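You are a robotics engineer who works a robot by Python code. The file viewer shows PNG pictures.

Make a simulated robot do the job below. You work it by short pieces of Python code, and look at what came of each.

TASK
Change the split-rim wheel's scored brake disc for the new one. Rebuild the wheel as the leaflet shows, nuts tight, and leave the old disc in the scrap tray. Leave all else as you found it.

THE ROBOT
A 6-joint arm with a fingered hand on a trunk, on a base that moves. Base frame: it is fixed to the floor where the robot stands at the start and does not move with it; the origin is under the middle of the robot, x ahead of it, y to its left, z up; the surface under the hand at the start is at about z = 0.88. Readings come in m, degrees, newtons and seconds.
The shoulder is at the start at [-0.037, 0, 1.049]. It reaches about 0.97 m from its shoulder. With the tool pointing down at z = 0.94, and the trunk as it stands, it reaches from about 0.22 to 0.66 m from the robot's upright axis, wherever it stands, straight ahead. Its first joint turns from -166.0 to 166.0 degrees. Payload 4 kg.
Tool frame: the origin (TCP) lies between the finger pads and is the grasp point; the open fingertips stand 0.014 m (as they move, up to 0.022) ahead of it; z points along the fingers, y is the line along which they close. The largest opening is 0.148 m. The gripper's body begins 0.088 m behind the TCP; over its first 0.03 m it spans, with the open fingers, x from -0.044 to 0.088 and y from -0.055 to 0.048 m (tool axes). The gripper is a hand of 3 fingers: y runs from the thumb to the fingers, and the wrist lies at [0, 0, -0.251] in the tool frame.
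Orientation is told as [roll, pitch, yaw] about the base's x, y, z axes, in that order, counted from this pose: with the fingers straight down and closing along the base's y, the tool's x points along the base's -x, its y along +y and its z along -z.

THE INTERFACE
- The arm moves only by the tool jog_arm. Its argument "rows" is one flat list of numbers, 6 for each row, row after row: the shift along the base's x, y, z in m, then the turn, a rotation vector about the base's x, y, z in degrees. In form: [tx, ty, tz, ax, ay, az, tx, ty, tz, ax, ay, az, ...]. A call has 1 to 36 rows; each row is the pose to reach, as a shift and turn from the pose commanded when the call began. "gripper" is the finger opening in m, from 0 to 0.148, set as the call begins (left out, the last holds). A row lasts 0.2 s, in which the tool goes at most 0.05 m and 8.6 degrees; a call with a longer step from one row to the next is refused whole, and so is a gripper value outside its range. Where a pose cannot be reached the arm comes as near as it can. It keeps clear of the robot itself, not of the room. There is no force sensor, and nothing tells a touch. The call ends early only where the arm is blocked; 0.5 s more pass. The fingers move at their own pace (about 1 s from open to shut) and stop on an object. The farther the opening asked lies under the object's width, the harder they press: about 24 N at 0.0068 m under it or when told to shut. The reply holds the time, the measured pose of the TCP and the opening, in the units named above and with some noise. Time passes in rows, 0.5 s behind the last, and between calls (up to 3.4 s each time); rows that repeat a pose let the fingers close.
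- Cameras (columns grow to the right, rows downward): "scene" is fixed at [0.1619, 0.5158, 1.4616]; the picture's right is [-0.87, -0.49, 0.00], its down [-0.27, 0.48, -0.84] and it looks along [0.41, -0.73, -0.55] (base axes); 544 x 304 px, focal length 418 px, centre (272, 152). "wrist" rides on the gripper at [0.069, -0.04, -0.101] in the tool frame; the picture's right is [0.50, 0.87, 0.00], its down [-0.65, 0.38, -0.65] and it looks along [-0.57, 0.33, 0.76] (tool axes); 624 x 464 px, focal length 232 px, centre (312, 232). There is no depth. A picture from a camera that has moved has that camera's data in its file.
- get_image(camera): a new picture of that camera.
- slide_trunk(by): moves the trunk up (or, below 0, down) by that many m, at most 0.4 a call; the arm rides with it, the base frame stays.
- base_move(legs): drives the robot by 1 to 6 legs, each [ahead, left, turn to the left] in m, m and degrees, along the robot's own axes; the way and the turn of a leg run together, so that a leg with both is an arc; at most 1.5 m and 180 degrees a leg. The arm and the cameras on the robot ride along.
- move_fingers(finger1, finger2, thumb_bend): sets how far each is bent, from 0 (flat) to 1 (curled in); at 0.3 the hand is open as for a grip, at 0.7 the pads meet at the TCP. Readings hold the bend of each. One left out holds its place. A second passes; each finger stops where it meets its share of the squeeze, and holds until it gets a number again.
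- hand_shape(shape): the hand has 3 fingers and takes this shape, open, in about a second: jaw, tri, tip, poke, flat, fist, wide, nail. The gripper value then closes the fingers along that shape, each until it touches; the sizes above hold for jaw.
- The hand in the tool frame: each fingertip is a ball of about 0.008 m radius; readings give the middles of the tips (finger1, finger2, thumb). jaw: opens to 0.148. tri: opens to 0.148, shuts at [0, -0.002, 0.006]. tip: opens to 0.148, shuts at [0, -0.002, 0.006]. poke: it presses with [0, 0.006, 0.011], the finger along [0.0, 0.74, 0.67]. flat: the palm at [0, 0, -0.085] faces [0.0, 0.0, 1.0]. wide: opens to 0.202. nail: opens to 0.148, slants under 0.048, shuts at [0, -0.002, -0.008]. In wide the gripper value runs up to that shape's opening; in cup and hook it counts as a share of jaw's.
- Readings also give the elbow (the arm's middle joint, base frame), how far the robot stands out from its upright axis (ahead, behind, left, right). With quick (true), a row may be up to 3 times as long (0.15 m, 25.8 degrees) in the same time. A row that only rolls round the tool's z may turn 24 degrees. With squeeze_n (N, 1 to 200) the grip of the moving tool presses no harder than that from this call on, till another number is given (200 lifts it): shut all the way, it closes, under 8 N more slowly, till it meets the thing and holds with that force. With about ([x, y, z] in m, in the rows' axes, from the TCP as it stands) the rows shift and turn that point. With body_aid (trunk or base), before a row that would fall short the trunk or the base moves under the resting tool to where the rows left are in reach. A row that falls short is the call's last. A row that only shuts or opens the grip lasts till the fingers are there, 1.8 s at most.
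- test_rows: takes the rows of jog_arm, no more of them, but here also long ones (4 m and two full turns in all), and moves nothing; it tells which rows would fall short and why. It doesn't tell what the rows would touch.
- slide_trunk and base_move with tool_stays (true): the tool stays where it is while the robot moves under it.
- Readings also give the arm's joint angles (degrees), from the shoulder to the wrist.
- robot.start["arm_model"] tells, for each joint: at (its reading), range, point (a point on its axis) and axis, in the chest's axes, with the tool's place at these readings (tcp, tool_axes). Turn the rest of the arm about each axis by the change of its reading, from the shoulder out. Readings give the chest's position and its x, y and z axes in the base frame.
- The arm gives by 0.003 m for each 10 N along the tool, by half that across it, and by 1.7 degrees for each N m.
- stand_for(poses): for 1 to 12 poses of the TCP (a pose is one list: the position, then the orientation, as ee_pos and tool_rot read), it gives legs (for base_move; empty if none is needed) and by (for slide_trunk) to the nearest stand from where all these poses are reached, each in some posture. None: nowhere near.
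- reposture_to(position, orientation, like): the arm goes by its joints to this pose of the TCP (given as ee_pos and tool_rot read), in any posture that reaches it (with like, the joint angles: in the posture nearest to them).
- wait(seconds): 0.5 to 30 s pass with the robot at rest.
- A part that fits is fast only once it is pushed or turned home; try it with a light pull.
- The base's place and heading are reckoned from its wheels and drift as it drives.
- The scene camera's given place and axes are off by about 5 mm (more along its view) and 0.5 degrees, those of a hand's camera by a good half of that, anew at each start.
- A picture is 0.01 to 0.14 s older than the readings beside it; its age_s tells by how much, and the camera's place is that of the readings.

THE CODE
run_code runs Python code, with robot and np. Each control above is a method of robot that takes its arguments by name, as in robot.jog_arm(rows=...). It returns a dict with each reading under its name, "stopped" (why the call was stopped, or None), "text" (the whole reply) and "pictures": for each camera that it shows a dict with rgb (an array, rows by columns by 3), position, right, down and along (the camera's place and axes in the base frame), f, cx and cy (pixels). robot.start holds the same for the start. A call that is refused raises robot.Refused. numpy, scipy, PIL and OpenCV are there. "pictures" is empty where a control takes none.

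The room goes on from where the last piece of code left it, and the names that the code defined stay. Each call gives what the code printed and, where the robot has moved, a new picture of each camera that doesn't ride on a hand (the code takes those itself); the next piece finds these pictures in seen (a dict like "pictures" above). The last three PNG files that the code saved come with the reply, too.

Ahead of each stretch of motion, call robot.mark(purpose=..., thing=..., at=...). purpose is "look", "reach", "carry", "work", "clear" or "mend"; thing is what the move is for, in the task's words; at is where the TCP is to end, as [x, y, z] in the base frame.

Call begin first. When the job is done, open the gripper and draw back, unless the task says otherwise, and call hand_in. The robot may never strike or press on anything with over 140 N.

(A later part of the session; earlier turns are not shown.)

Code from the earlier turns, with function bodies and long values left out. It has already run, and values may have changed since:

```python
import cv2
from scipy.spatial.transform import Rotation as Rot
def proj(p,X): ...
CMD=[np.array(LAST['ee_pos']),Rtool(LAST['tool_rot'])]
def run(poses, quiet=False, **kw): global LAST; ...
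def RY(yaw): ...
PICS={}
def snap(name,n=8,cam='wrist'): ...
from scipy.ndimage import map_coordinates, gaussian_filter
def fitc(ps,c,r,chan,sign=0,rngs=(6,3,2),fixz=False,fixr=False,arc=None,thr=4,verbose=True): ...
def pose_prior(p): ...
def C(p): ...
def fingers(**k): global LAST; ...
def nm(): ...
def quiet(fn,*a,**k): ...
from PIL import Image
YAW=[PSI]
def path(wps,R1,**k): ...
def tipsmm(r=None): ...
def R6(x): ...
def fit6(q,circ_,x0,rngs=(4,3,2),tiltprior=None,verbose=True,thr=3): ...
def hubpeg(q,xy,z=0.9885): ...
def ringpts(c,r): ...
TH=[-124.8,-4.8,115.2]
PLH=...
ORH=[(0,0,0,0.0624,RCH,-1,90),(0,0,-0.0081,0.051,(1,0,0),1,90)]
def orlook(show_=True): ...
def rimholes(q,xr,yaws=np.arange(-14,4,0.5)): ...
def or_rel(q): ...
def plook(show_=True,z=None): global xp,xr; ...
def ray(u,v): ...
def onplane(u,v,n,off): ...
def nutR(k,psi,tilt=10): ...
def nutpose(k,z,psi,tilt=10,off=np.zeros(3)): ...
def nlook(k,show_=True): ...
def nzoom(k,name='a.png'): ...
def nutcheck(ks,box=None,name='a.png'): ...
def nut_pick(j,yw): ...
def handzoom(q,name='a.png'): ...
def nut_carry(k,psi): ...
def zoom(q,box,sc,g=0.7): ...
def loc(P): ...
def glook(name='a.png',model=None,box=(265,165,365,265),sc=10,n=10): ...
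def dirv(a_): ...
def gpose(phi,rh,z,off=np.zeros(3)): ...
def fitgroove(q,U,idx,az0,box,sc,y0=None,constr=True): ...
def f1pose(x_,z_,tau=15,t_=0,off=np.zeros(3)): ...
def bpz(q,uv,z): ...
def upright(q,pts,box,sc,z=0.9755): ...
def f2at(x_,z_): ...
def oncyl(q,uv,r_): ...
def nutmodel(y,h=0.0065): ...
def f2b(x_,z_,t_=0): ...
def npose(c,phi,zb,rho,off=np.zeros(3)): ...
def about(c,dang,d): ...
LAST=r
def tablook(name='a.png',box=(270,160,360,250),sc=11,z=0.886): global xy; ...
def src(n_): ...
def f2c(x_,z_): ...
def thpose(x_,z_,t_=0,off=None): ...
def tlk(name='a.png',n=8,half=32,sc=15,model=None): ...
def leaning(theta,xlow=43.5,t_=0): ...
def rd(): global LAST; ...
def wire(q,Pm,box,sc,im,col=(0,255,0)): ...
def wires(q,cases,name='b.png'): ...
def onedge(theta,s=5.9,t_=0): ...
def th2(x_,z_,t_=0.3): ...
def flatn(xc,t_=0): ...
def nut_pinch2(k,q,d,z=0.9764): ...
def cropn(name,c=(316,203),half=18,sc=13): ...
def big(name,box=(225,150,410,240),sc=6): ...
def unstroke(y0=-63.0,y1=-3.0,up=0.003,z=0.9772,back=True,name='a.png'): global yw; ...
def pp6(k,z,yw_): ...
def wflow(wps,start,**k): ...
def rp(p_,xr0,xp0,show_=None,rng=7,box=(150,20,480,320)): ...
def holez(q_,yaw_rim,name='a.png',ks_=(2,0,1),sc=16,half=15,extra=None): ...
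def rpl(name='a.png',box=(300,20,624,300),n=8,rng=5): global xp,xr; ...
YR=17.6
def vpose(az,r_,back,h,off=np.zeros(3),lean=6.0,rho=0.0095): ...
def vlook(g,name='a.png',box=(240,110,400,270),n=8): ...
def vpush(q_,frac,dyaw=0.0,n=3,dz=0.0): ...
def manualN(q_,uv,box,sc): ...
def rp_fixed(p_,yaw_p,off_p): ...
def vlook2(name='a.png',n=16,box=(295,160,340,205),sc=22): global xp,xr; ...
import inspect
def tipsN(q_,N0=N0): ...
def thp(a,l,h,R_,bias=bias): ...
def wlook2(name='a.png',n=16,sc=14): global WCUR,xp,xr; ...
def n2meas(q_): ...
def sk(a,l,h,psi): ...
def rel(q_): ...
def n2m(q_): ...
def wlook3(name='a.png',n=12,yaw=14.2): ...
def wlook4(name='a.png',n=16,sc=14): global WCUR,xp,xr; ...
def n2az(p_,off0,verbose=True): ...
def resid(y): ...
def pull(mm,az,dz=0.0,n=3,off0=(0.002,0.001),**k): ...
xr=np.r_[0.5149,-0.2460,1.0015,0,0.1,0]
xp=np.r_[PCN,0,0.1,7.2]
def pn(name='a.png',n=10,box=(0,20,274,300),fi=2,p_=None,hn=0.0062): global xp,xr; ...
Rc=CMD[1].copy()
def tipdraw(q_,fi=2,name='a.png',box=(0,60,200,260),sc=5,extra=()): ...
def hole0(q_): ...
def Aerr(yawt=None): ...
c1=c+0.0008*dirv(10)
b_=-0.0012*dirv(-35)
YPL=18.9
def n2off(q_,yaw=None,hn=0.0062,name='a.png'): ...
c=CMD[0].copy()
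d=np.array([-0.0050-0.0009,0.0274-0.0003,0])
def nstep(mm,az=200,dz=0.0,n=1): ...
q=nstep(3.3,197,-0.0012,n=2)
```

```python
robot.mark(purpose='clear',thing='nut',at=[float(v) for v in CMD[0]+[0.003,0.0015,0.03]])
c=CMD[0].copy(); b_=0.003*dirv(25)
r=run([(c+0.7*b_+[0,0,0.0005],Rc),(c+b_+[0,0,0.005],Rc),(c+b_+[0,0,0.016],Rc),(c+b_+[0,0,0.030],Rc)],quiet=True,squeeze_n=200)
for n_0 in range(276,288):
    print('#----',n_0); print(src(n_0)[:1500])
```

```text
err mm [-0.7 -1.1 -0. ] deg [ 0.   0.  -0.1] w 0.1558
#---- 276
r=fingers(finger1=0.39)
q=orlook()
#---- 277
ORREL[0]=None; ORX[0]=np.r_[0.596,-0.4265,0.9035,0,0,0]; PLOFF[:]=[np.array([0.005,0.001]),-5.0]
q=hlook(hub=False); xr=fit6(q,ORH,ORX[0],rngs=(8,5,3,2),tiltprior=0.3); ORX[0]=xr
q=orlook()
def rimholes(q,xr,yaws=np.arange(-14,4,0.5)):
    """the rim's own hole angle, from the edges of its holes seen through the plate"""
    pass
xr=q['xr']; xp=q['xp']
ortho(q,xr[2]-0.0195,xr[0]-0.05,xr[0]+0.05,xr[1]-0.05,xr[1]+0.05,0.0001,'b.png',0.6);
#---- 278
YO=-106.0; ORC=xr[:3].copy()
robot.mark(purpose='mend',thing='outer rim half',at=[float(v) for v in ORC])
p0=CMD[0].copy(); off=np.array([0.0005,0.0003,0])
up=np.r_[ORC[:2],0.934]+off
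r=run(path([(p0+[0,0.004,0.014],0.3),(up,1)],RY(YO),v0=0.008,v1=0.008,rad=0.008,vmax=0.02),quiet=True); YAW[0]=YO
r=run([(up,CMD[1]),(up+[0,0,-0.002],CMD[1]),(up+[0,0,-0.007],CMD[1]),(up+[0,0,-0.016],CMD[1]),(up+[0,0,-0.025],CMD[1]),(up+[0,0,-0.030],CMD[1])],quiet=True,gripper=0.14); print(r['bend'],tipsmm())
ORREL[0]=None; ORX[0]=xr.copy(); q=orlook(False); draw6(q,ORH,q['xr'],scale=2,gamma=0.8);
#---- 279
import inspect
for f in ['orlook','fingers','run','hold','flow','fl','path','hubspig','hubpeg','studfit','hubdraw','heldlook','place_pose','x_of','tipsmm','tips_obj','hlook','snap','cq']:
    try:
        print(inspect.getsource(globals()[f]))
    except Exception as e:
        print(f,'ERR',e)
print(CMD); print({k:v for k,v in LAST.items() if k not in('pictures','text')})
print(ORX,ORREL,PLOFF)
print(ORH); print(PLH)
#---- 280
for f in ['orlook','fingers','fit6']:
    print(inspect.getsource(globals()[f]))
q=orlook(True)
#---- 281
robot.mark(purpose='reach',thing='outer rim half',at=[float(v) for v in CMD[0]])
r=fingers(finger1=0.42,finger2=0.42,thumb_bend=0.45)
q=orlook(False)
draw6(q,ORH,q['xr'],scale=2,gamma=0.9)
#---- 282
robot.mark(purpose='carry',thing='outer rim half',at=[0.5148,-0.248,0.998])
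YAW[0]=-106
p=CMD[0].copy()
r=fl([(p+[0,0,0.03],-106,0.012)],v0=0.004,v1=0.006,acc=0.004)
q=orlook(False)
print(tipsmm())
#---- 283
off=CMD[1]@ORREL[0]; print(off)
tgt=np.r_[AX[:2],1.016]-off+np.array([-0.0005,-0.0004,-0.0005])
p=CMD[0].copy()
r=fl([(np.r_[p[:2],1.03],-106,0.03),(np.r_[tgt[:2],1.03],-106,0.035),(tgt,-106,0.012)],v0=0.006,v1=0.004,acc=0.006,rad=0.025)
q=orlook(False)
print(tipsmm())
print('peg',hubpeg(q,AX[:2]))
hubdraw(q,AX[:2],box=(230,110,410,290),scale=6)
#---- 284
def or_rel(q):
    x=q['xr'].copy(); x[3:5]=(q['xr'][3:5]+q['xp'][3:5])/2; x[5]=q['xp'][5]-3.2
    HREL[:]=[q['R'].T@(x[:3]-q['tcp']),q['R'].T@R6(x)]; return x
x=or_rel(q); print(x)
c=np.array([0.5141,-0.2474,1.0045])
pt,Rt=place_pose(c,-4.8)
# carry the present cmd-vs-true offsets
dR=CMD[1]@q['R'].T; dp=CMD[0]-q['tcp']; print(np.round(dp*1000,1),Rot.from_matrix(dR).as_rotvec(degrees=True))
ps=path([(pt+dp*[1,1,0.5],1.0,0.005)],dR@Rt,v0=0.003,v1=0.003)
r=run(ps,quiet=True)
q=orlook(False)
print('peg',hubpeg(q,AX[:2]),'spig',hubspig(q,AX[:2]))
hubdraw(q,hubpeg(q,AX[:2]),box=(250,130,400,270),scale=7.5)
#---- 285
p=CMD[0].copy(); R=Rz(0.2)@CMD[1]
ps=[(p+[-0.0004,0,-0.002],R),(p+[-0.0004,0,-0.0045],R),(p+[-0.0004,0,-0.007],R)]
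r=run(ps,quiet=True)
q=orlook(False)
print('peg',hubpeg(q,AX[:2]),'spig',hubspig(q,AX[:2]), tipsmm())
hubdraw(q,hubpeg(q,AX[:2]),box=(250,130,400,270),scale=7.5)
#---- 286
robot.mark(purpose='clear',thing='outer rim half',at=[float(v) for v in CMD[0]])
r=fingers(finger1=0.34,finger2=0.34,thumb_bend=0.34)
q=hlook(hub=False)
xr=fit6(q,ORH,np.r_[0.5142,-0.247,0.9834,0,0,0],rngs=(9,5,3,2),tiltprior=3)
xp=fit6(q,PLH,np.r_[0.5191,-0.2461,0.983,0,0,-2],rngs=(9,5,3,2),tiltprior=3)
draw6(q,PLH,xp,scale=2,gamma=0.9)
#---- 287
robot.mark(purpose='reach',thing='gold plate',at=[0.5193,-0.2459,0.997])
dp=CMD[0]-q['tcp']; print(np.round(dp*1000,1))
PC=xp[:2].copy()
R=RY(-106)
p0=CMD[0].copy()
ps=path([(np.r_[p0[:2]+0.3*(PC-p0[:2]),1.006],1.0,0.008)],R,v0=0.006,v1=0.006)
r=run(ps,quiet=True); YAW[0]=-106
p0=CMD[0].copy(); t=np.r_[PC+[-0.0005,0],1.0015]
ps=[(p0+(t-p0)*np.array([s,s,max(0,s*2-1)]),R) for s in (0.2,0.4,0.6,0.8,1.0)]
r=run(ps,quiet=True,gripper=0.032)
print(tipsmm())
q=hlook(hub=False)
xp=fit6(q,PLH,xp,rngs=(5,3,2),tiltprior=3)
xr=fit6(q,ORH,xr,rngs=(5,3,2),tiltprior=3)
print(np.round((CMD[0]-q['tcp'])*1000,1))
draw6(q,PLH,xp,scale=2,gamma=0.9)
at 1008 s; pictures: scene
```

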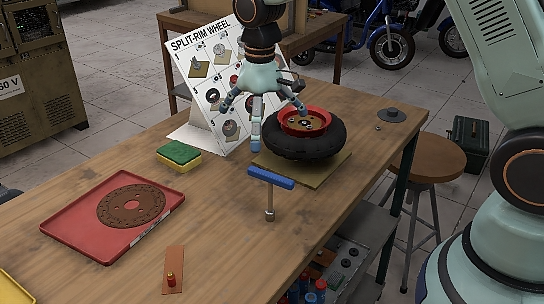

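```python
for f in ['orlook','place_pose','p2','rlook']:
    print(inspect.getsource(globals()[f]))
for k_,p_ in PICS.items():
    r_0=p_.get('read') or {}
    if 'time_s' in r_0 and 625<r_0['time_s']<652 and k_.startswith('w'):
        print(k_,r_0['time_s'],r_0['ee_pos'],r_0['tool_rot'],r_0['bend'],tipsmm(r_0))
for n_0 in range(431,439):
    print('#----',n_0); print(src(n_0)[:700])
```

```text
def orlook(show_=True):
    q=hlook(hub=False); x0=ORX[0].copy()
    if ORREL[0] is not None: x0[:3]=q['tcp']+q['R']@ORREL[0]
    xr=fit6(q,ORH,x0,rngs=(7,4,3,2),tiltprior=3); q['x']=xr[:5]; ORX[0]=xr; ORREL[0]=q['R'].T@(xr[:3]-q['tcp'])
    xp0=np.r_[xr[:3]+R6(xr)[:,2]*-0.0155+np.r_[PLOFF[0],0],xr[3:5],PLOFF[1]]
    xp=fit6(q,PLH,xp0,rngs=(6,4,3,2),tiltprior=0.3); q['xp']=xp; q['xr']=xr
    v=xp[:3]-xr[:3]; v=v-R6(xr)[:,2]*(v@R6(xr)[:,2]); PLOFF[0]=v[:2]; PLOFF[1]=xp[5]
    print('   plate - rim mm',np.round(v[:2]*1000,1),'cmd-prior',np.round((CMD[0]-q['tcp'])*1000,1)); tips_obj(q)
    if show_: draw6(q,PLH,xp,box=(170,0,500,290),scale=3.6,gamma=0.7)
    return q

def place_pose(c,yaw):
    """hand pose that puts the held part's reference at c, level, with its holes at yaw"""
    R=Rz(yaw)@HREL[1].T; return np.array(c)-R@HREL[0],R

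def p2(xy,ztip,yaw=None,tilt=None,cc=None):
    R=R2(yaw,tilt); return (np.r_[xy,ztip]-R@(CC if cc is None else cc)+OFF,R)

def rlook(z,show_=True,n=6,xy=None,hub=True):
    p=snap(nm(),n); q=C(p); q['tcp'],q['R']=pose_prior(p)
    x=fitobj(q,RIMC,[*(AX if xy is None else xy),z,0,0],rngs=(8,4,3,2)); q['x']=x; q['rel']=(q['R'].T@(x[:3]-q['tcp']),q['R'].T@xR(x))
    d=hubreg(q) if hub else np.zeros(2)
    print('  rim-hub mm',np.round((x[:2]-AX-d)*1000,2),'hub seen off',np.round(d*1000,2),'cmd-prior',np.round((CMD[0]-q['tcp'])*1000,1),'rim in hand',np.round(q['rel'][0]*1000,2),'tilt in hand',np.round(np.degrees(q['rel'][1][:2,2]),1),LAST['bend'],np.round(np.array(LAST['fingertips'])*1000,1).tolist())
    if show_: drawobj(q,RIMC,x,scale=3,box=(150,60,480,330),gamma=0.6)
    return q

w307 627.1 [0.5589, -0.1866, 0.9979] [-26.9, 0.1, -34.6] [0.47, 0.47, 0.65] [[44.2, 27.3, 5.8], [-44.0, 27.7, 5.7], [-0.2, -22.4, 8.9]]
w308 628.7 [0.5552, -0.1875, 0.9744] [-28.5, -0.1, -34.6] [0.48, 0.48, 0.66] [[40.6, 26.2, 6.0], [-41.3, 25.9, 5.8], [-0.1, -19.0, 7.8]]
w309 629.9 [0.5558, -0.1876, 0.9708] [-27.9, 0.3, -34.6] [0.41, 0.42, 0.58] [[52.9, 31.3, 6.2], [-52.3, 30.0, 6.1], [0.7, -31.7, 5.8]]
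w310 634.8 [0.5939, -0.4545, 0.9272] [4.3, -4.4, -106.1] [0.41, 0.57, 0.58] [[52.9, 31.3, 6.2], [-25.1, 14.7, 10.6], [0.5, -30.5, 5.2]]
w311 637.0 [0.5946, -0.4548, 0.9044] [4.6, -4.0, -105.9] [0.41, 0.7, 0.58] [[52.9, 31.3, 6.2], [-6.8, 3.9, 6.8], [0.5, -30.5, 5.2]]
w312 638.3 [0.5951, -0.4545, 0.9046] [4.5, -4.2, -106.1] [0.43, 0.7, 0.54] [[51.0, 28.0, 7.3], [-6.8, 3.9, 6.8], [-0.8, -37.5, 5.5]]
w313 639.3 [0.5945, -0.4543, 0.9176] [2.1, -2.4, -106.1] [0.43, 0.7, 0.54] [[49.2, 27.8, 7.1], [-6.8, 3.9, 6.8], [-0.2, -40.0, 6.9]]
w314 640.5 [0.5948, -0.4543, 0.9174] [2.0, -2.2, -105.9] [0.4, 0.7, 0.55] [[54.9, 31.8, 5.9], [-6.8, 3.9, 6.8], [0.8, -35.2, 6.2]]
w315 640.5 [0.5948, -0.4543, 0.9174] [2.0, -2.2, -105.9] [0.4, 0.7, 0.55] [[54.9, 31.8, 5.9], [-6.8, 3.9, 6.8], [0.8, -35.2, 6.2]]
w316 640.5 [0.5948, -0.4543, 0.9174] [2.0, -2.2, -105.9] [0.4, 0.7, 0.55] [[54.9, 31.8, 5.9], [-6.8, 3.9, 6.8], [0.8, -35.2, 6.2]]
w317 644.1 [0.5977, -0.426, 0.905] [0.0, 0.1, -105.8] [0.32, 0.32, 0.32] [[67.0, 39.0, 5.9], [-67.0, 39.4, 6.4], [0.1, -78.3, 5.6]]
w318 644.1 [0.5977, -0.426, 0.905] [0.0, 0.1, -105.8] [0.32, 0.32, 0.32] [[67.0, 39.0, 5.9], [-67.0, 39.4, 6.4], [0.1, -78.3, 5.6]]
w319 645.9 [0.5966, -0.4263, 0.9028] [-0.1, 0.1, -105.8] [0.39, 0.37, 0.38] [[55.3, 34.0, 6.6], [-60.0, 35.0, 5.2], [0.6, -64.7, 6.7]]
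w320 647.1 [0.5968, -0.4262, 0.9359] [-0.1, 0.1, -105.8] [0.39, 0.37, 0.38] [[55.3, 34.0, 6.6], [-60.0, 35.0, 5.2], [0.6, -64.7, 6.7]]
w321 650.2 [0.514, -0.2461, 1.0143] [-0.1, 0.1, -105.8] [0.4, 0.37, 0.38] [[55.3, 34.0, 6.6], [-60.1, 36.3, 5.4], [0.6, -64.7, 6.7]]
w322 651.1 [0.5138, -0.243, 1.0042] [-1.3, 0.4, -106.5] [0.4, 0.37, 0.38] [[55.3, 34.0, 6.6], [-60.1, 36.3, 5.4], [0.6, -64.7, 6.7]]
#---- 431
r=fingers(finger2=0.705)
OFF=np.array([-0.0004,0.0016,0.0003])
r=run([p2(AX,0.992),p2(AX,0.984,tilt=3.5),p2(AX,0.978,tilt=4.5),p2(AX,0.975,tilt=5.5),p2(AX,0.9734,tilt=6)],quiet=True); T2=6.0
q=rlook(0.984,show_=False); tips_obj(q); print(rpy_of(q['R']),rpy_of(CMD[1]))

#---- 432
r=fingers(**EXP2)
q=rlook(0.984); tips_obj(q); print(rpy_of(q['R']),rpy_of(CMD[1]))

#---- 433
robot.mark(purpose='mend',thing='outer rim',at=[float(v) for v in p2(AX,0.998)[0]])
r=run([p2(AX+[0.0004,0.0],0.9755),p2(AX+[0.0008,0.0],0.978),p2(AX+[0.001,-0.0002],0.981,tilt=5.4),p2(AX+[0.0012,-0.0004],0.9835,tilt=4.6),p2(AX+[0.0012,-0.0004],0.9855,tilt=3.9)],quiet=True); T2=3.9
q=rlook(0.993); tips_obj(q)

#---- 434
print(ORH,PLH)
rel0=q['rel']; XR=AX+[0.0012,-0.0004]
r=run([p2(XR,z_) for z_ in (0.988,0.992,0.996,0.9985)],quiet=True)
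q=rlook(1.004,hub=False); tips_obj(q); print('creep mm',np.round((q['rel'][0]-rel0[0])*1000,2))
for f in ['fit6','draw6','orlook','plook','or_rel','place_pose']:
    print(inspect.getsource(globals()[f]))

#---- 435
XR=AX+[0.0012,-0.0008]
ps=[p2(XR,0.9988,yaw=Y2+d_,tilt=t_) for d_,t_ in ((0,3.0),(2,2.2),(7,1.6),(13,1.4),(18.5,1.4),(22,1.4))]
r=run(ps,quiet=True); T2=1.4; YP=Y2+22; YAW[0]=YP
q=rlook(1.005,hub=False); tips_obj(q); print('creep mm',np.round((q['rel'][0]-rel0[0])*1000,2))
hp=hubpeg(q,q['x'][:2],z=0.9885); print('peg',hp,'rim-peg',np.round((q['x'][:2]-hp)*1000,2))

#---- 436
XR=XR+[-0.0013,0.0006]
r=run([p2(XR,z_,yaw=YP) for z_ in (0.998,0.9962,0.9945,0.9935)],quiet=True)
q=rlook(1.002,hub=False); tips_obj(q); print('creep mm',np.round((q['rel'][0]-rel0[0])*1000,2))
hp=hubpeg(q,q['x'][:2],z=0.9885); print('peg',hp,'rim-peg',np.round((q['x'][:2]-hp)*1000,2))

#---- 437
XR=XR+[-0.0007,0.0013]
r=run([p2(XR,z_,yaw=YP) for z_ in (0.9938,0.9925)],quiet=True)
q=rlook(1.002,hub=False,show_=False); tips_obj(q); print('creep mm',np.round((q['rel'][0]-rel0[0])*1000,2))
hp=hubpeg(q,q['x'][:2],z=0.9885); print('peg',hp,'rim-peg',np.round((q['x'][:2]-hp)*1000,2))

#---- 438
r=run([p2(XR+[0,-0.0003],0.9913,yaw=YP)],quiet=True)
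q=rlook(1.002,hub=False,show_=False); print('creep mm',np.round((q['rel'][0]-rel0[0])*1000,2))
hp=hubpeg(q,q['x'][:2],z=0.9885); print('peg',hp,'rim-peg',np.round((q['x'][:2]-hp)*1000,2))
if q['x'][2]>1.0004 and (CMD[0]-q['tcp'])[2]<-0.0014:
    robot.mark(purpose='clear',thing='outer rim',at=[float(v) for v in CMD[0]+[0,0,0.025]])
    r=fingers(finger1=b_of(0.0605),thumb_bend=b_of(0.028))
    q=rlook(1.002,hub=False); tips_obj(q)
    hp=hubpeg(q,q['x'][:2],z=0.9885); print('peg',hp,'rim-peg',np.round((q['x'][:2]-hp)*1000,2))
at 1008 s; pictures: none, as the robot has not moved
```

```python
YO=-133.0; RC=np.array([0.5142,-0.2464,1.0016]); R=RY(YO)
t=RC+[0.0,0.0004,0.0013]
robot.mark(purpose='reach',thing='outer rim half',at=[float(v) for v in t])
c=CMD[0].copy()
ps=path([(np.r_[c[:2]+0.3*(t-c)[:2],1.035],0.3),(np.r_[t[:2],1.035],0.97),(t+[0,0,0.022],1.0,0.01)],R,vmax=0.02,v0=0.008,v1=0.005,acc=0.008,rad=0.012)
print(len(ps)); r=run(ps,quiet=True,gripper=0.144); YAW[0]=YO; print(tipsmm(),LAST['bend'])
xp[5]=18.9
q=pn(name='a.png',box=(170,0,460,290),n=16)
try: print('hole 0',hole0(q))
except Exception as ex: print(ex)
hp=hubpeg(q,xr[:2],z=0.9885); print('peg',hp,'rim-peg',np.round((xr[:2]-hp)*1000,2),'tcp-rim',np.round((q['tcp']-xr[:3])*1000,2))
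Image.fromarray(holez(q,YR,ks_=(2,0,1),sc=14,half=16,extra=0.0062)).save('b.png')
```

```text
14
   err mm [-0.5  0.5  0.8] deg [-0.1  0.2 -0.2] w 0.1418
[[68.9, 40.2, 5.4], [-69.1, 39.6, 6.2], [-0.5, -80.2, 5.9]] [0.31, 0.31, 0.32]
  rim [ 0.5144 -0.2455  1.0023] tilt [-0.2  0.1] plate-rim [-0.43 -0.14] nuts (yaw,r,score) [[18.7, 30.5, 326.1], [19.3, 29.7, 445.6]] tip [-58.7  53.7  33.7]
  hole errors mm [[-0.7, 0.8], [-1.1, -0.9], [0.5, -0.3]]
hole 0 (np.float64(19.896555573986063), np.float64(30.122578276268534))
peg [ 0.51416896 -0.24660853] rim-peg [0.28 1.15] tcp-rim [-0.27 -1.02 23.79]
at 1011 s; pictures: scene, a.png, b.png
```

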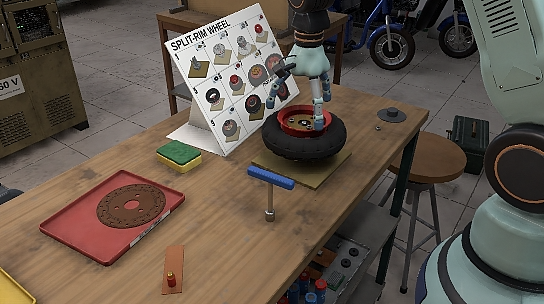

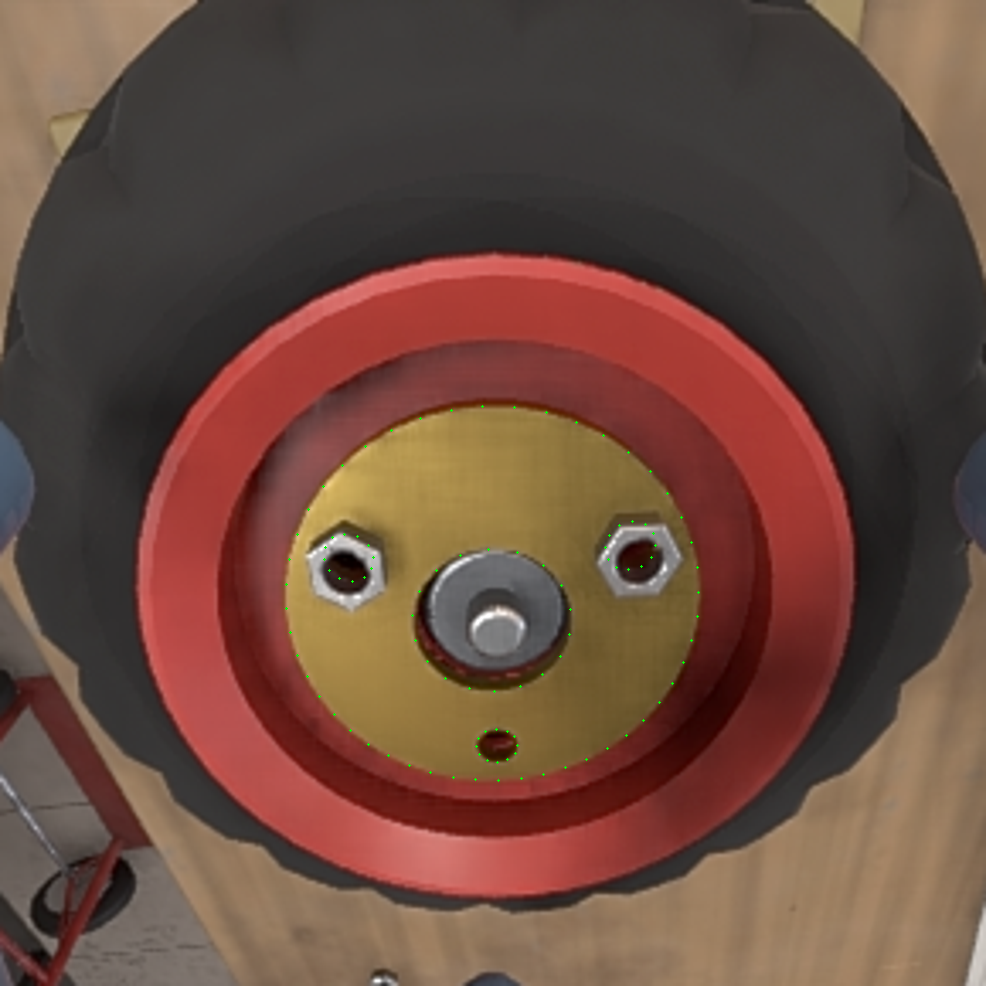

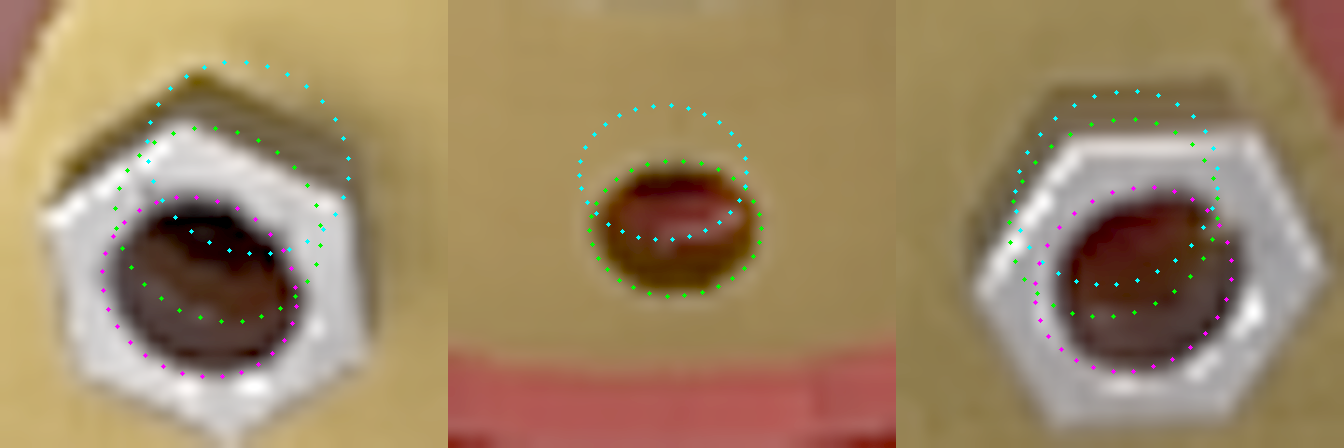

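```python
c=CMD[0].copy(); R=CMD[1].copy(); d=np.array([0.0002,0.0007,-0.0225])
r=run([(c+f_*d,R) for f_ in (0.3,0.62,0.88,1.0)],quiet=True,gripper=0.132); print(tipsmm(),LAST['bend'])
q=pn(name=None,n=6); d_=(q['tcp']-xr[:3])*1000; print('tcp-rim',np.round(d_,2))
if np.abs(d_[:2]).max()<1.6 and 0<d_[2]<2.6:
    r=fingers(finger1=0.42,finger2=0.42,thumb_bend=0.45)
    q=pn(name='a.png',box=(150,20,480,330),n=8); print('tcp-rim',np.round((q['tcp']-xr[:3])*1000,2),'cmd-prior',np.round((CMD[0]-q['tcp'])*1000,1))
    hp=hubpeg(q,xr[:2],z=0.9885); print('peg',hp,'rim-peg',np.round((xr[:2]-hp)*1000,2))
```

```text
err mm [ 0.8 -0.5  0.1] deg [-0.2  0.2 -0. ] w 0.1289
[[65.6, 37.8, 5.8], [-64.2, 37.1, 5.6], [-0.1, -73.7, 6.3]] [0.34, 0.34, 0.36]
  rim [ 0.5141 -0.2455  1.0015] tilt [-0.1  0.1] plate-rim [-0.39 -0.16] nuts (yaw,r,score) [[18.9, 30.5, 301.8], [19.4, 29.7, 425.9]] tip [-52.6  49.5  10.3]
  hole errors mm [[-0.7, 0.9], [-1.1, -1.0], [0.7, -0.4]]
tcp-rim [ 1.05 -0.82  0.84]
  fingers None [0.38, 0.37, 0.38] [[57.5, 34.8, 5.8], [-57.4, 35.3, 5.3], [-0.4, -63.7, 6.9]] [0.5147, -0.2455, 1.0024]
  rim [ 0.5163 -0.2473  1.0019] tilt [-0.7 -0.4] plate-rim [-0.18 -0.23] nuts (yaw,r,score) [[18.5, 30.4, 297.3], [18.9, 29.9, 418.6]] tip [-48.4  44.6   9.4]
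  hole errors mm [[-0.5, 0.6], [-0.7, -0.9], [0.7, -0.4]]
tcp-rim [-1.65  1.24  0.33] cmd-prior [-0.3  0.8  0.2]
peg [ 0.51500655 -0.24669119] rim-peg [ 1.34 -0.64]
at 1014 s; pictures: scene, a.png
```

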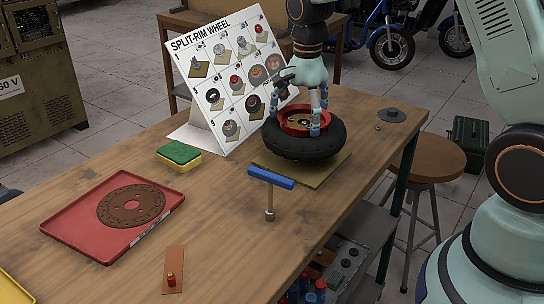

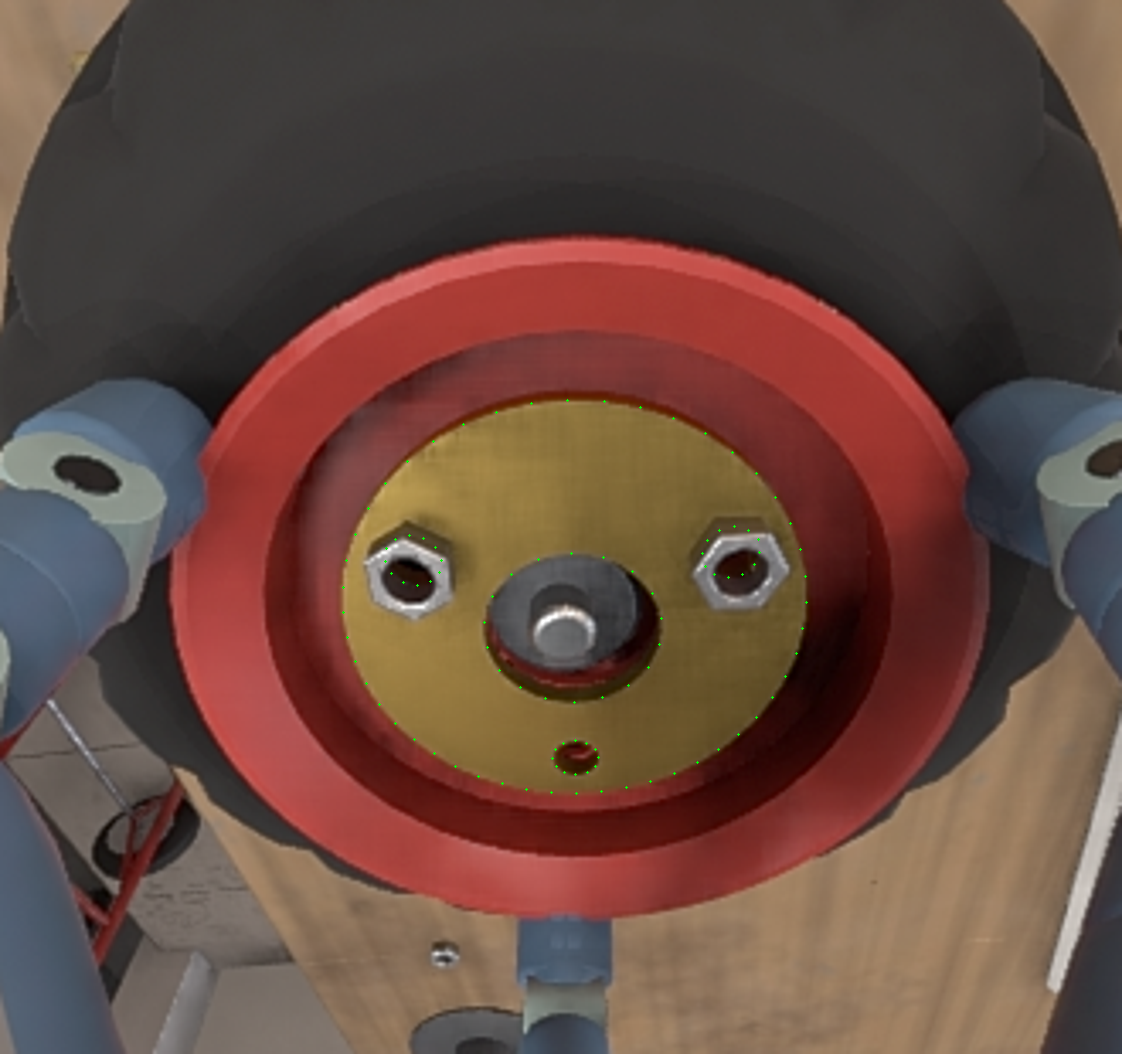

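```python
robot.mark(purpose='carry',thing='outer rim half',at=[float(v) for v in CMD[0]+[-0.001,0.0005,-0.01]])
def rl(name='a.png',n=10,y0=None):
    """rim, plate, nuts and hub in one picture while the rim is held"""
    global xr,xp
    p_=snap(nm(),n); q_=C(p_); q_['tcp'],q_['R']=pose_prior(p_); x0=xr.copy()
    if RREL[0] is not None: x0[:3]=q_['tcp']+q_['R']@RREL[0]
    off0=xp[:3]-xr[:3]; y0=xp[5] if y0 is None else y0
    xr=fit6(q_,ORH,x0,rngs=(6,3,2),tiltprior=3,verbose=False)
    xp=fit6(q_,PLH[:2]+PLH[4:],np.r_[xr[:3]+off0,xr[3:5],y0],rngs=(4,3,2),tiltprior=1.0,verbose=False)
    q_['xr']=xr.copy(); q_['xp']=xp.copy(); RREL[0]=q_['R'].T@(xr[:3]-q_['tcp']); G=q_['rgb'].astype(float).sum(2)
    hp=hubpeg(q_,xr[:2],z=0.9885); q_['hp']=hp; ns=[]
    for a0,k_ in ((0,1),(120,2)):
        c_=xp[:3]+R6(xp)@(0.03*dirv(a0)+[0,0,0.0062])
        try: n1,_=fitc([q_],c_,0.0041,(1,1,1),1,fixz=True,fixr=True,rngs=(3,2,1.5),verbose=False)
        except Exception: n1=np.full(3,np.nan)
        d_=(np.r_[n1[:2],c_[2]]-c_)*1000; s_=(np.r_[n1[:2]-hp,0]-0.03*dirv(TH[k_]))*1000
        ns.append('nut%d-hole r %.1f t %.1f, -stud r %.1f t %.1f'%(k_,d_@dirv(xp[5]+a0),d_@dirv(xp[5]+a0+90),s_@dirv(TH[k_]),s_@dirv(TH[k_]+90)))
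    print('  rim z %.4f tilt'%xr[2],np.round(xr[3:5],1),'plate z %.4f tilt'%xp[2],np.round(xp[3:5],1),'yaw %.2f'%xp[5],'| rim-peg',np.round((xr[:2]-hp)*1000,2),'plate-peg',np.round((xp[:2]-hp)*1000,2),'| in hand',np.round(RREL[0]*1000,1),'cmd-prior',np.round((CMD[0]-q_['tcp'])*1000,1))
    print('  ',' | '.join(ns))
    if name:
        ims=[]; sc=14; half=17
        for k_,a0 in ((2,120),(0,240),(1,0)):
            c_=xp[:3]+R6(xp)@(0.03*dirv(a0)+[0,0,0.003*(k_>0)]); u=np.round(proj(q_,c_[None])[0]).astype(int); b=(u[0]-half,u[1]-half,u[0]+half,u[1]+half)
            im=zoom(q_,b,sc,g=0.5).copy()
            for w in (proj(q_,np.array(ringpts(np.r_[hp,0.977]+0.03*dirv(TH[k_]),0.0028)))-b[:2])*sc: cv2.circle(im,tuple(np.round(w).astype(int)),2,(0,255,0),-1)
            ims.append(im)
        top=np.hstack(ims); big=zoom(q_,(193,110,431,270),6,g=0.8)
        Image.fromarray(np.vstack([top,big[:,:top.shape[1]]])).save(name)
    return q_
RREL=[None]; xp[5]=19.5
c=CMD[0].copy(); R=CMD[1].copy()
r=run([(c+[-0.0008,0.0004,0.0008],R),(c+[-0.0013,0.0006,0.002],R),(c+[-0.0013,0.0006,0.003],R)],quiet=True); print(tipsmm())
q=rl()
```

```text
err mm [ 0.2 -1.2 -0.9] deg [-0.1  0.1 -0. ] w 0.0979
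[[57.5, 34.8, 5.8], [-59.2, 37.5, 5.3], [-0.1, -62.1, 7.6]]
  rim z 1.0041 tilt [-1.2 -1.1] plate z 0.9887 tilt [-1.3 -1.3] yaw 19.20 | rim-peg [ 1.32 -1.58] plate-peg [ 1.3  -1.83] | in hand [0.1 4.  0.6] cmd-prior [-0.5  1.7  0.7]
   nut1-hole r 0.4 t -0.5, -stud r -0.7 t 10.3 | nut2-hole r -0.3 t -0.1, -stud r -4.9 t 11.6
at 1014 s; pictures: scene, a.png
```

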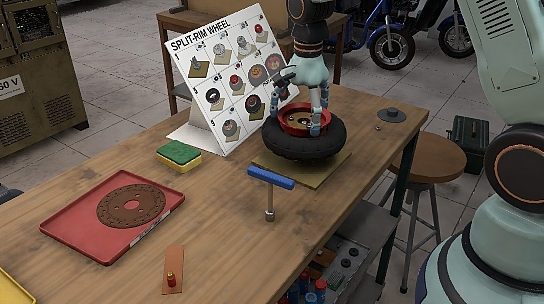

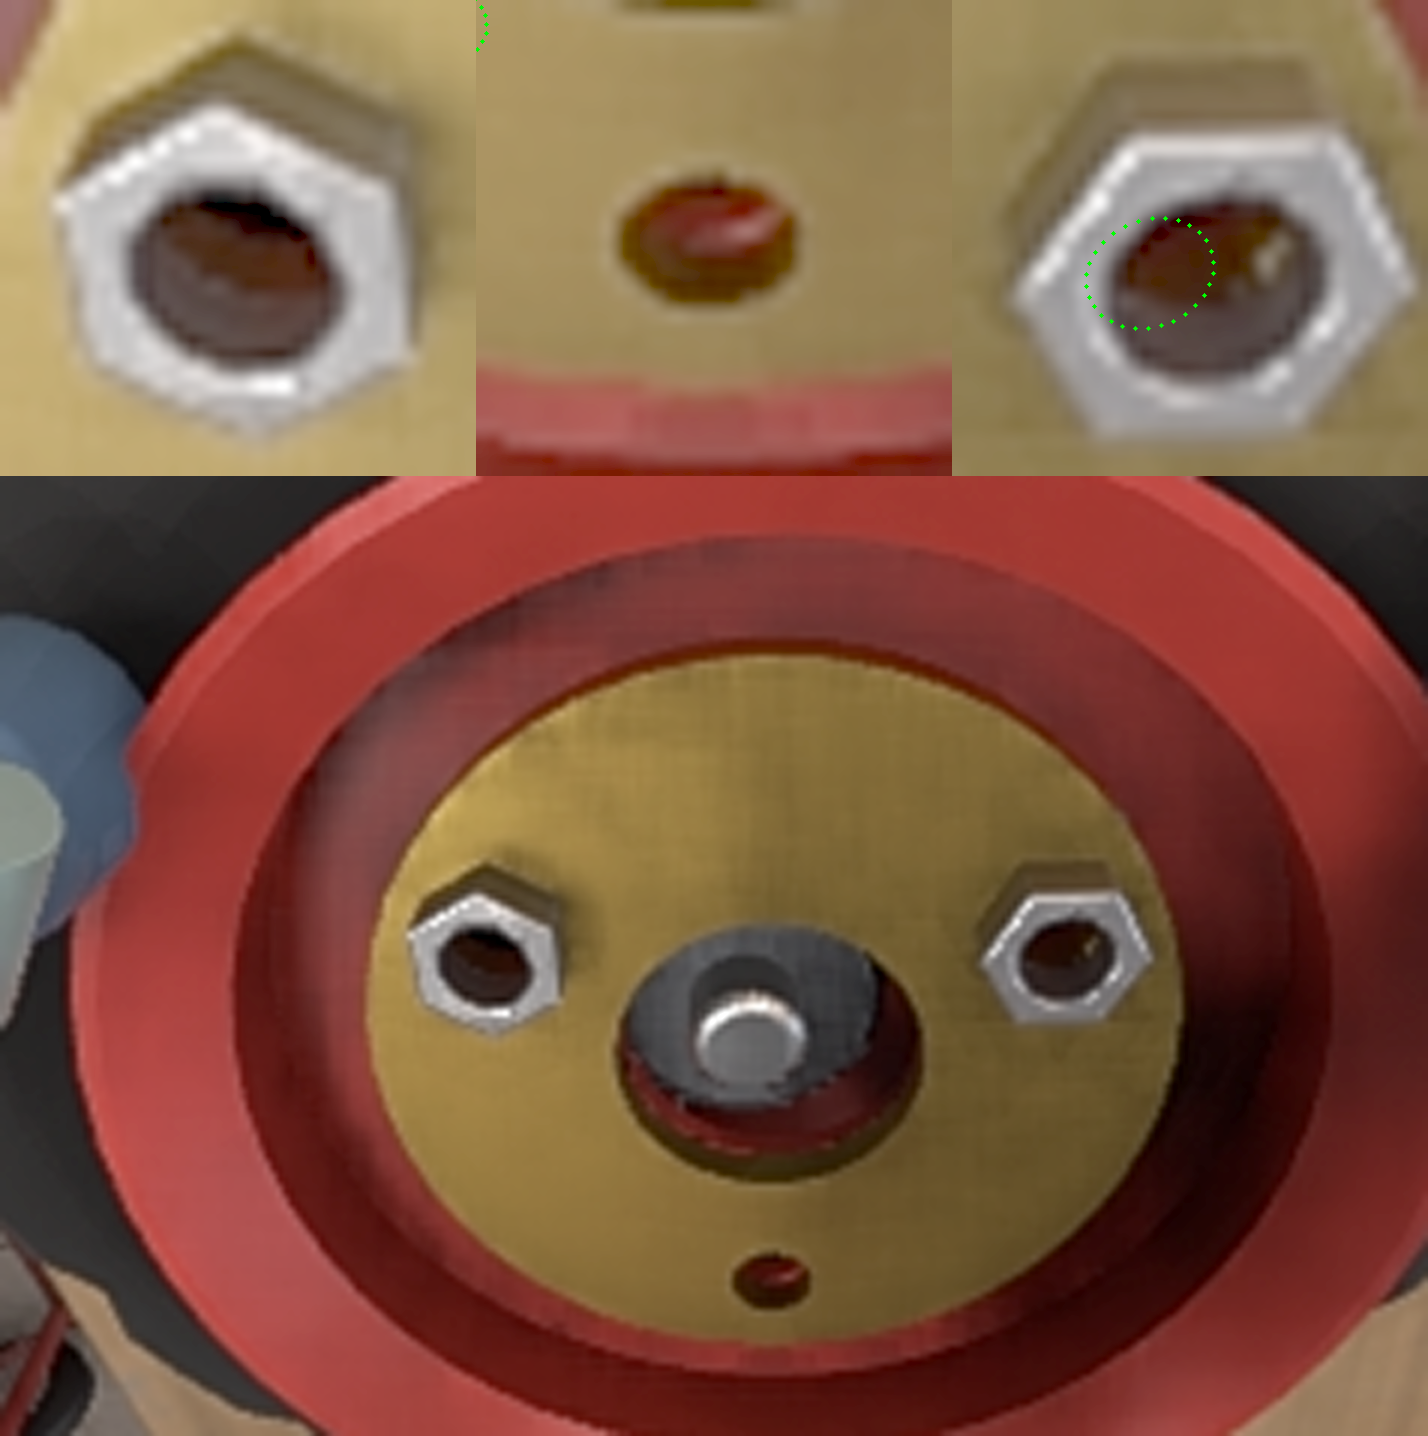

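```python
def rmove(q_,z=None,yaw=None,n=1,gain=1.0,tg=1.0,bias=(0,0),dz=None):
    x=q_['xr'].copy(); x[3:5]=(q_['xr'][3:5]+q_['xp'][3:5])/2; x[5]=q_['xp'][5]; cen=x[:3].copy(); cen[:2]=(q_['xr'][:2]+q_['xp'][:2])/2; cen[2]-=0.02
    xt=x.copy(); xt[3:5]*=(1-tg); xt[5]=x[5] if yaw is None else yaw
    rv=Rot.from_matrix(R6(xt)@R6(x).T).as_rotvec(); d=np.r_[gain*(q_['hp']+np.array(bias)-cen[:2]),(0 if z is None else z-x[2]) if dz is None else dz]
    piv=cen+(CMD[0]-q_['tcp']); c_=CMD[0].copy(); Rc_=CMD[1].copy(); ps_=[]
    for f_ in np.arange(1,n+1)/n:
        s_=f_ if n<4 else 0.5*f_+0.5*(3*f_**2-2*f_**3); Rr=Rot.from_rotvec(rv*s_).as_matrix(); ps_.append((piv+Rr@(c_-piv)+d*min(1,1.5*s_)*[1,1,0]+d*s_*[0,0,1],Rr@Rc_))
    r_=run(ps_,quiet=True); YAW[0]+=xt[5]-x[5]; xp[5]=xt[5]; xr[3:5]=xt[3:5]; print('  ',tipsmm()); return r_
r=rmove(q,z=1.0043,yaw=-3.9,n=7)
q=rl()
```

```text
err mm [ 0.1 -0.3 -0.1] deg [-0.  -0.1  0.1] w 0.0976
   [[57.5, 34.8, 5.8], [-59.2, 37.5, 5.3], [-0.1, -62.1, 7.6]]
  rim z 1.0039 tilt [-0.1 -0.3] plate z 0.9884 tilt [-0.2 -0.3] yaw -4.33 | rim-peg [ 0.45 -0.92] plate-peg [ 0.24 -0.72] | in hand [0.1 4.1 0.6] cmd-prior [-0.2  1.   1. ]
   nut1-hole r 0.4 t -0.3, -stud r 0.7 t -0.7 | nut2-hole r -0.4 t 0.2, -stud r -1.1 t 0.5
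at 1016 s; pictures: scene, a.png
```

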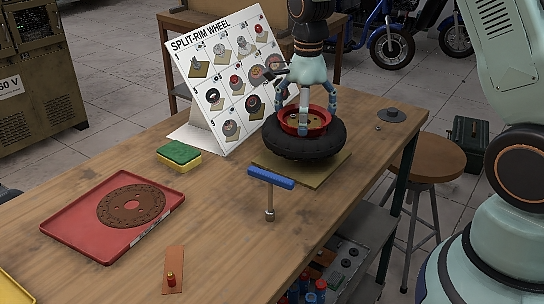

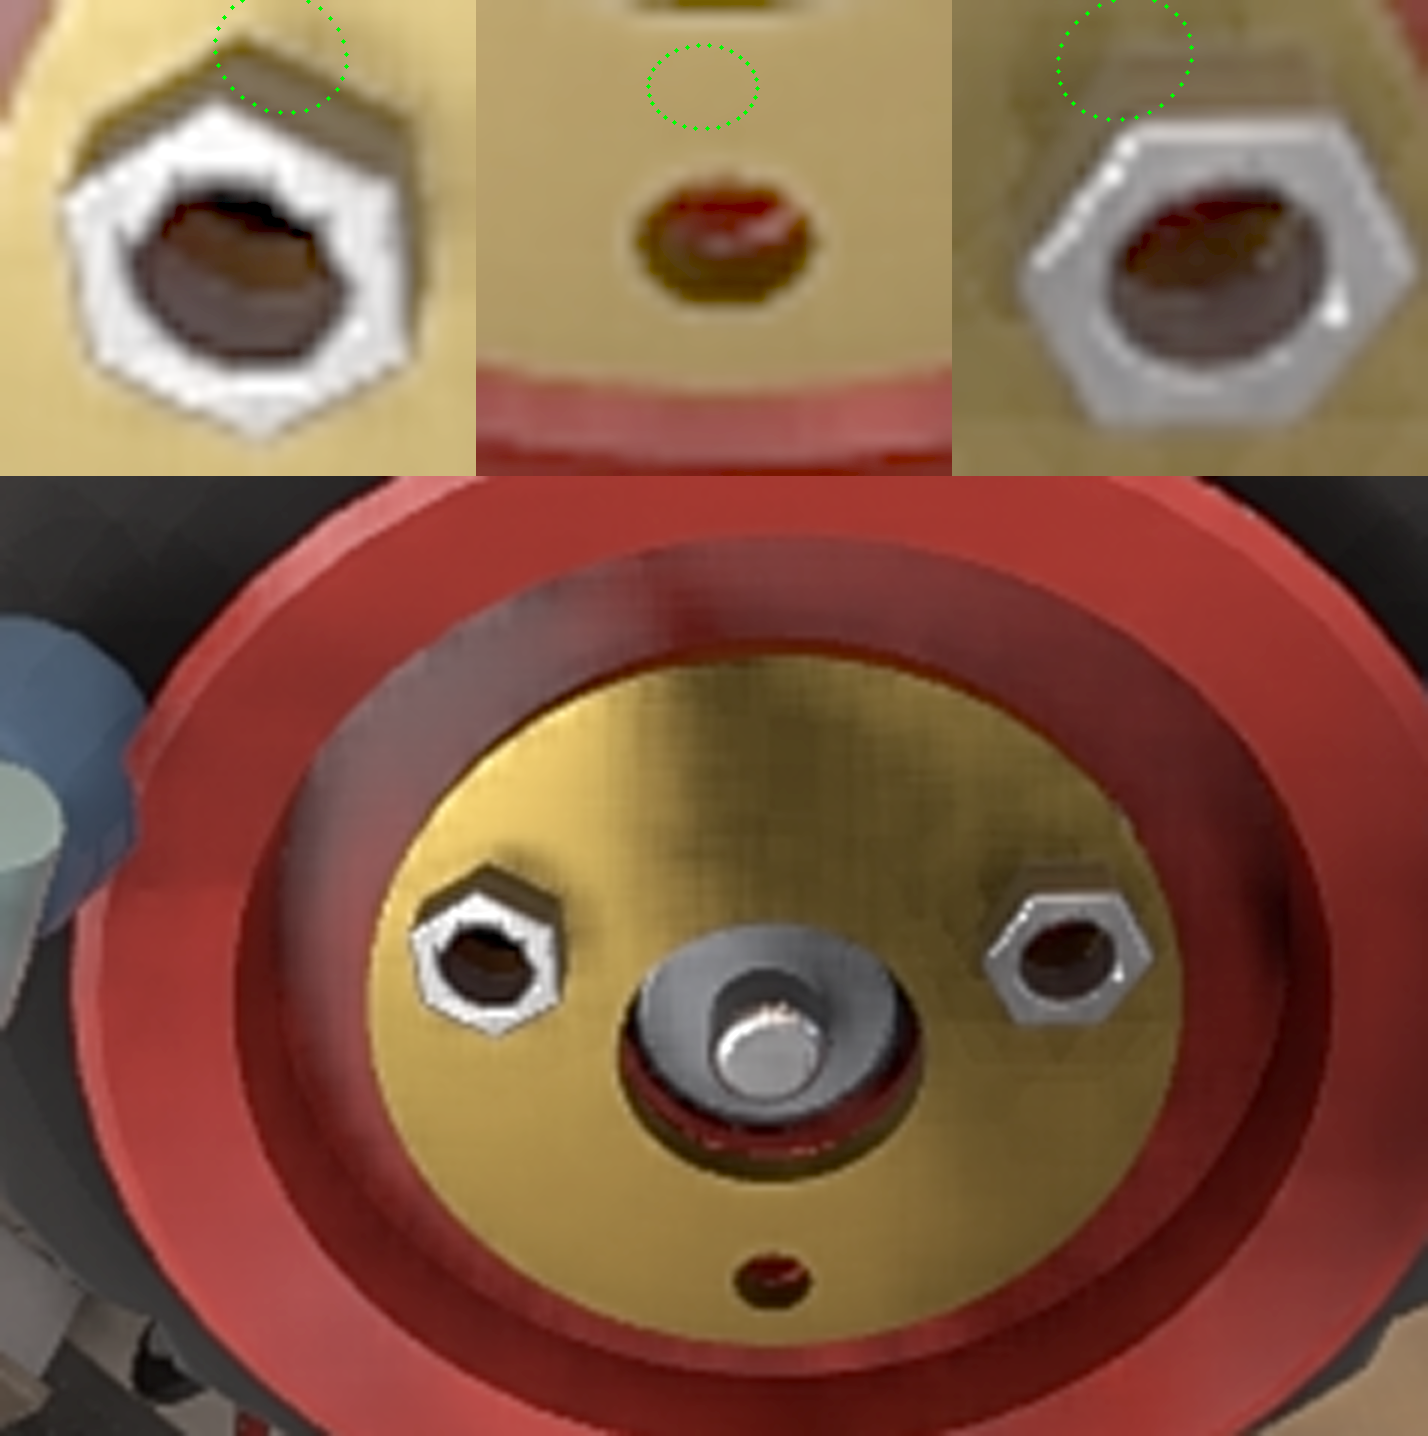

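```python
r=rmove(q,z=0.9994,yaw=-3.8,n=4,gain=0.9)
q=rl()
```

```text
err mm [1.  0.3 1.1] deg [ 0.3 -0.1  0.1] w 0.0975
   [[58.0, 34.6, 5.3], [-59.2, 37.5, 5.3], [-0.1, -62.1, 7.6]]
  rim z 1.0011 tilt [0.5 0.1] plate z 0.9855 tilt [0.4 0.2] yaw -3.29 | rim-peg [ 0.46 -0.38] plate-peg [ 0.09 -0.02] | in hand [-0.1  4.2  0.4] cmd-prior [-1.3  1.4 -0.4]
   nut1-hole r 0.4 t -0.5, -stud r 0.6 t 0.2 | nut2-hole r -0.3 t -0.1, -stud r -0.4 t 0.6
at 1017 s; pictures: scene, a.png
```

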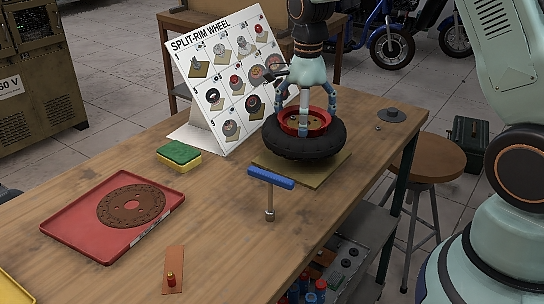

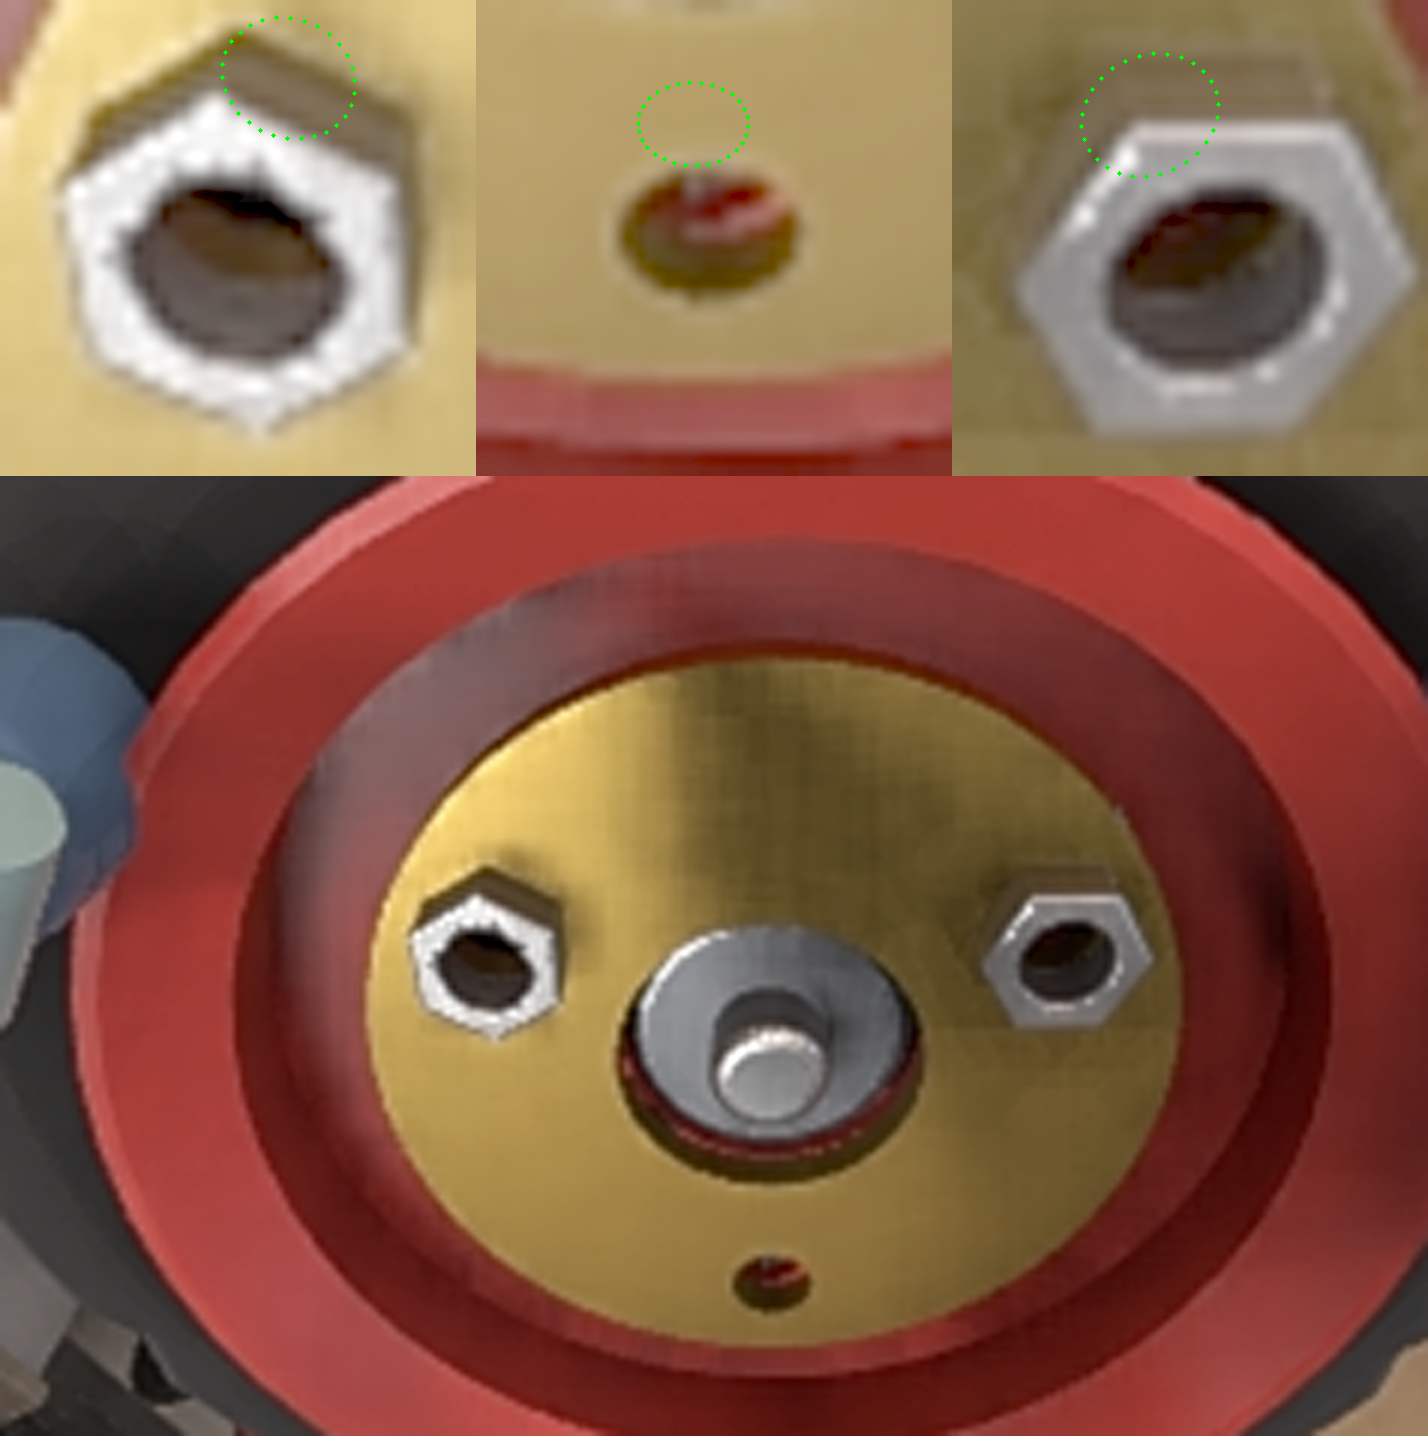

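```python
r=rmove(q,dz=-0.002,yaw=-3.7,n=2,gain=0.8,tg=0.0)
q=rl()
```

```text
err mm [-1.4 -1.5  0.3] deg [ 0.3 -0.1  0.1] w 0.0975
   [[58.4, 34.4, 4.7], [-59.2, 37.5, 5.3], [-0.1, -62.1, 7.6]]
  rim z 0.9981 tilt [ 0.2 -0. ] plate z 0.9825 tilt [ 0.2 -0. ] yaw -4.16 | rim-peg [-0.56 -0.59] plate-peg [-0.75 -0.23] | in hand [0.1 4.6 0.4] cmd-prior [1.  2.3 0.5]
   nut1-hole r 0.4 t -0.4, -stud r -0.3 t -0.4 | nut2-hole r -0.4 t 0.1, -stud r -0.3 t 1.2
at 1018 s; pictures: scene, a.png
```

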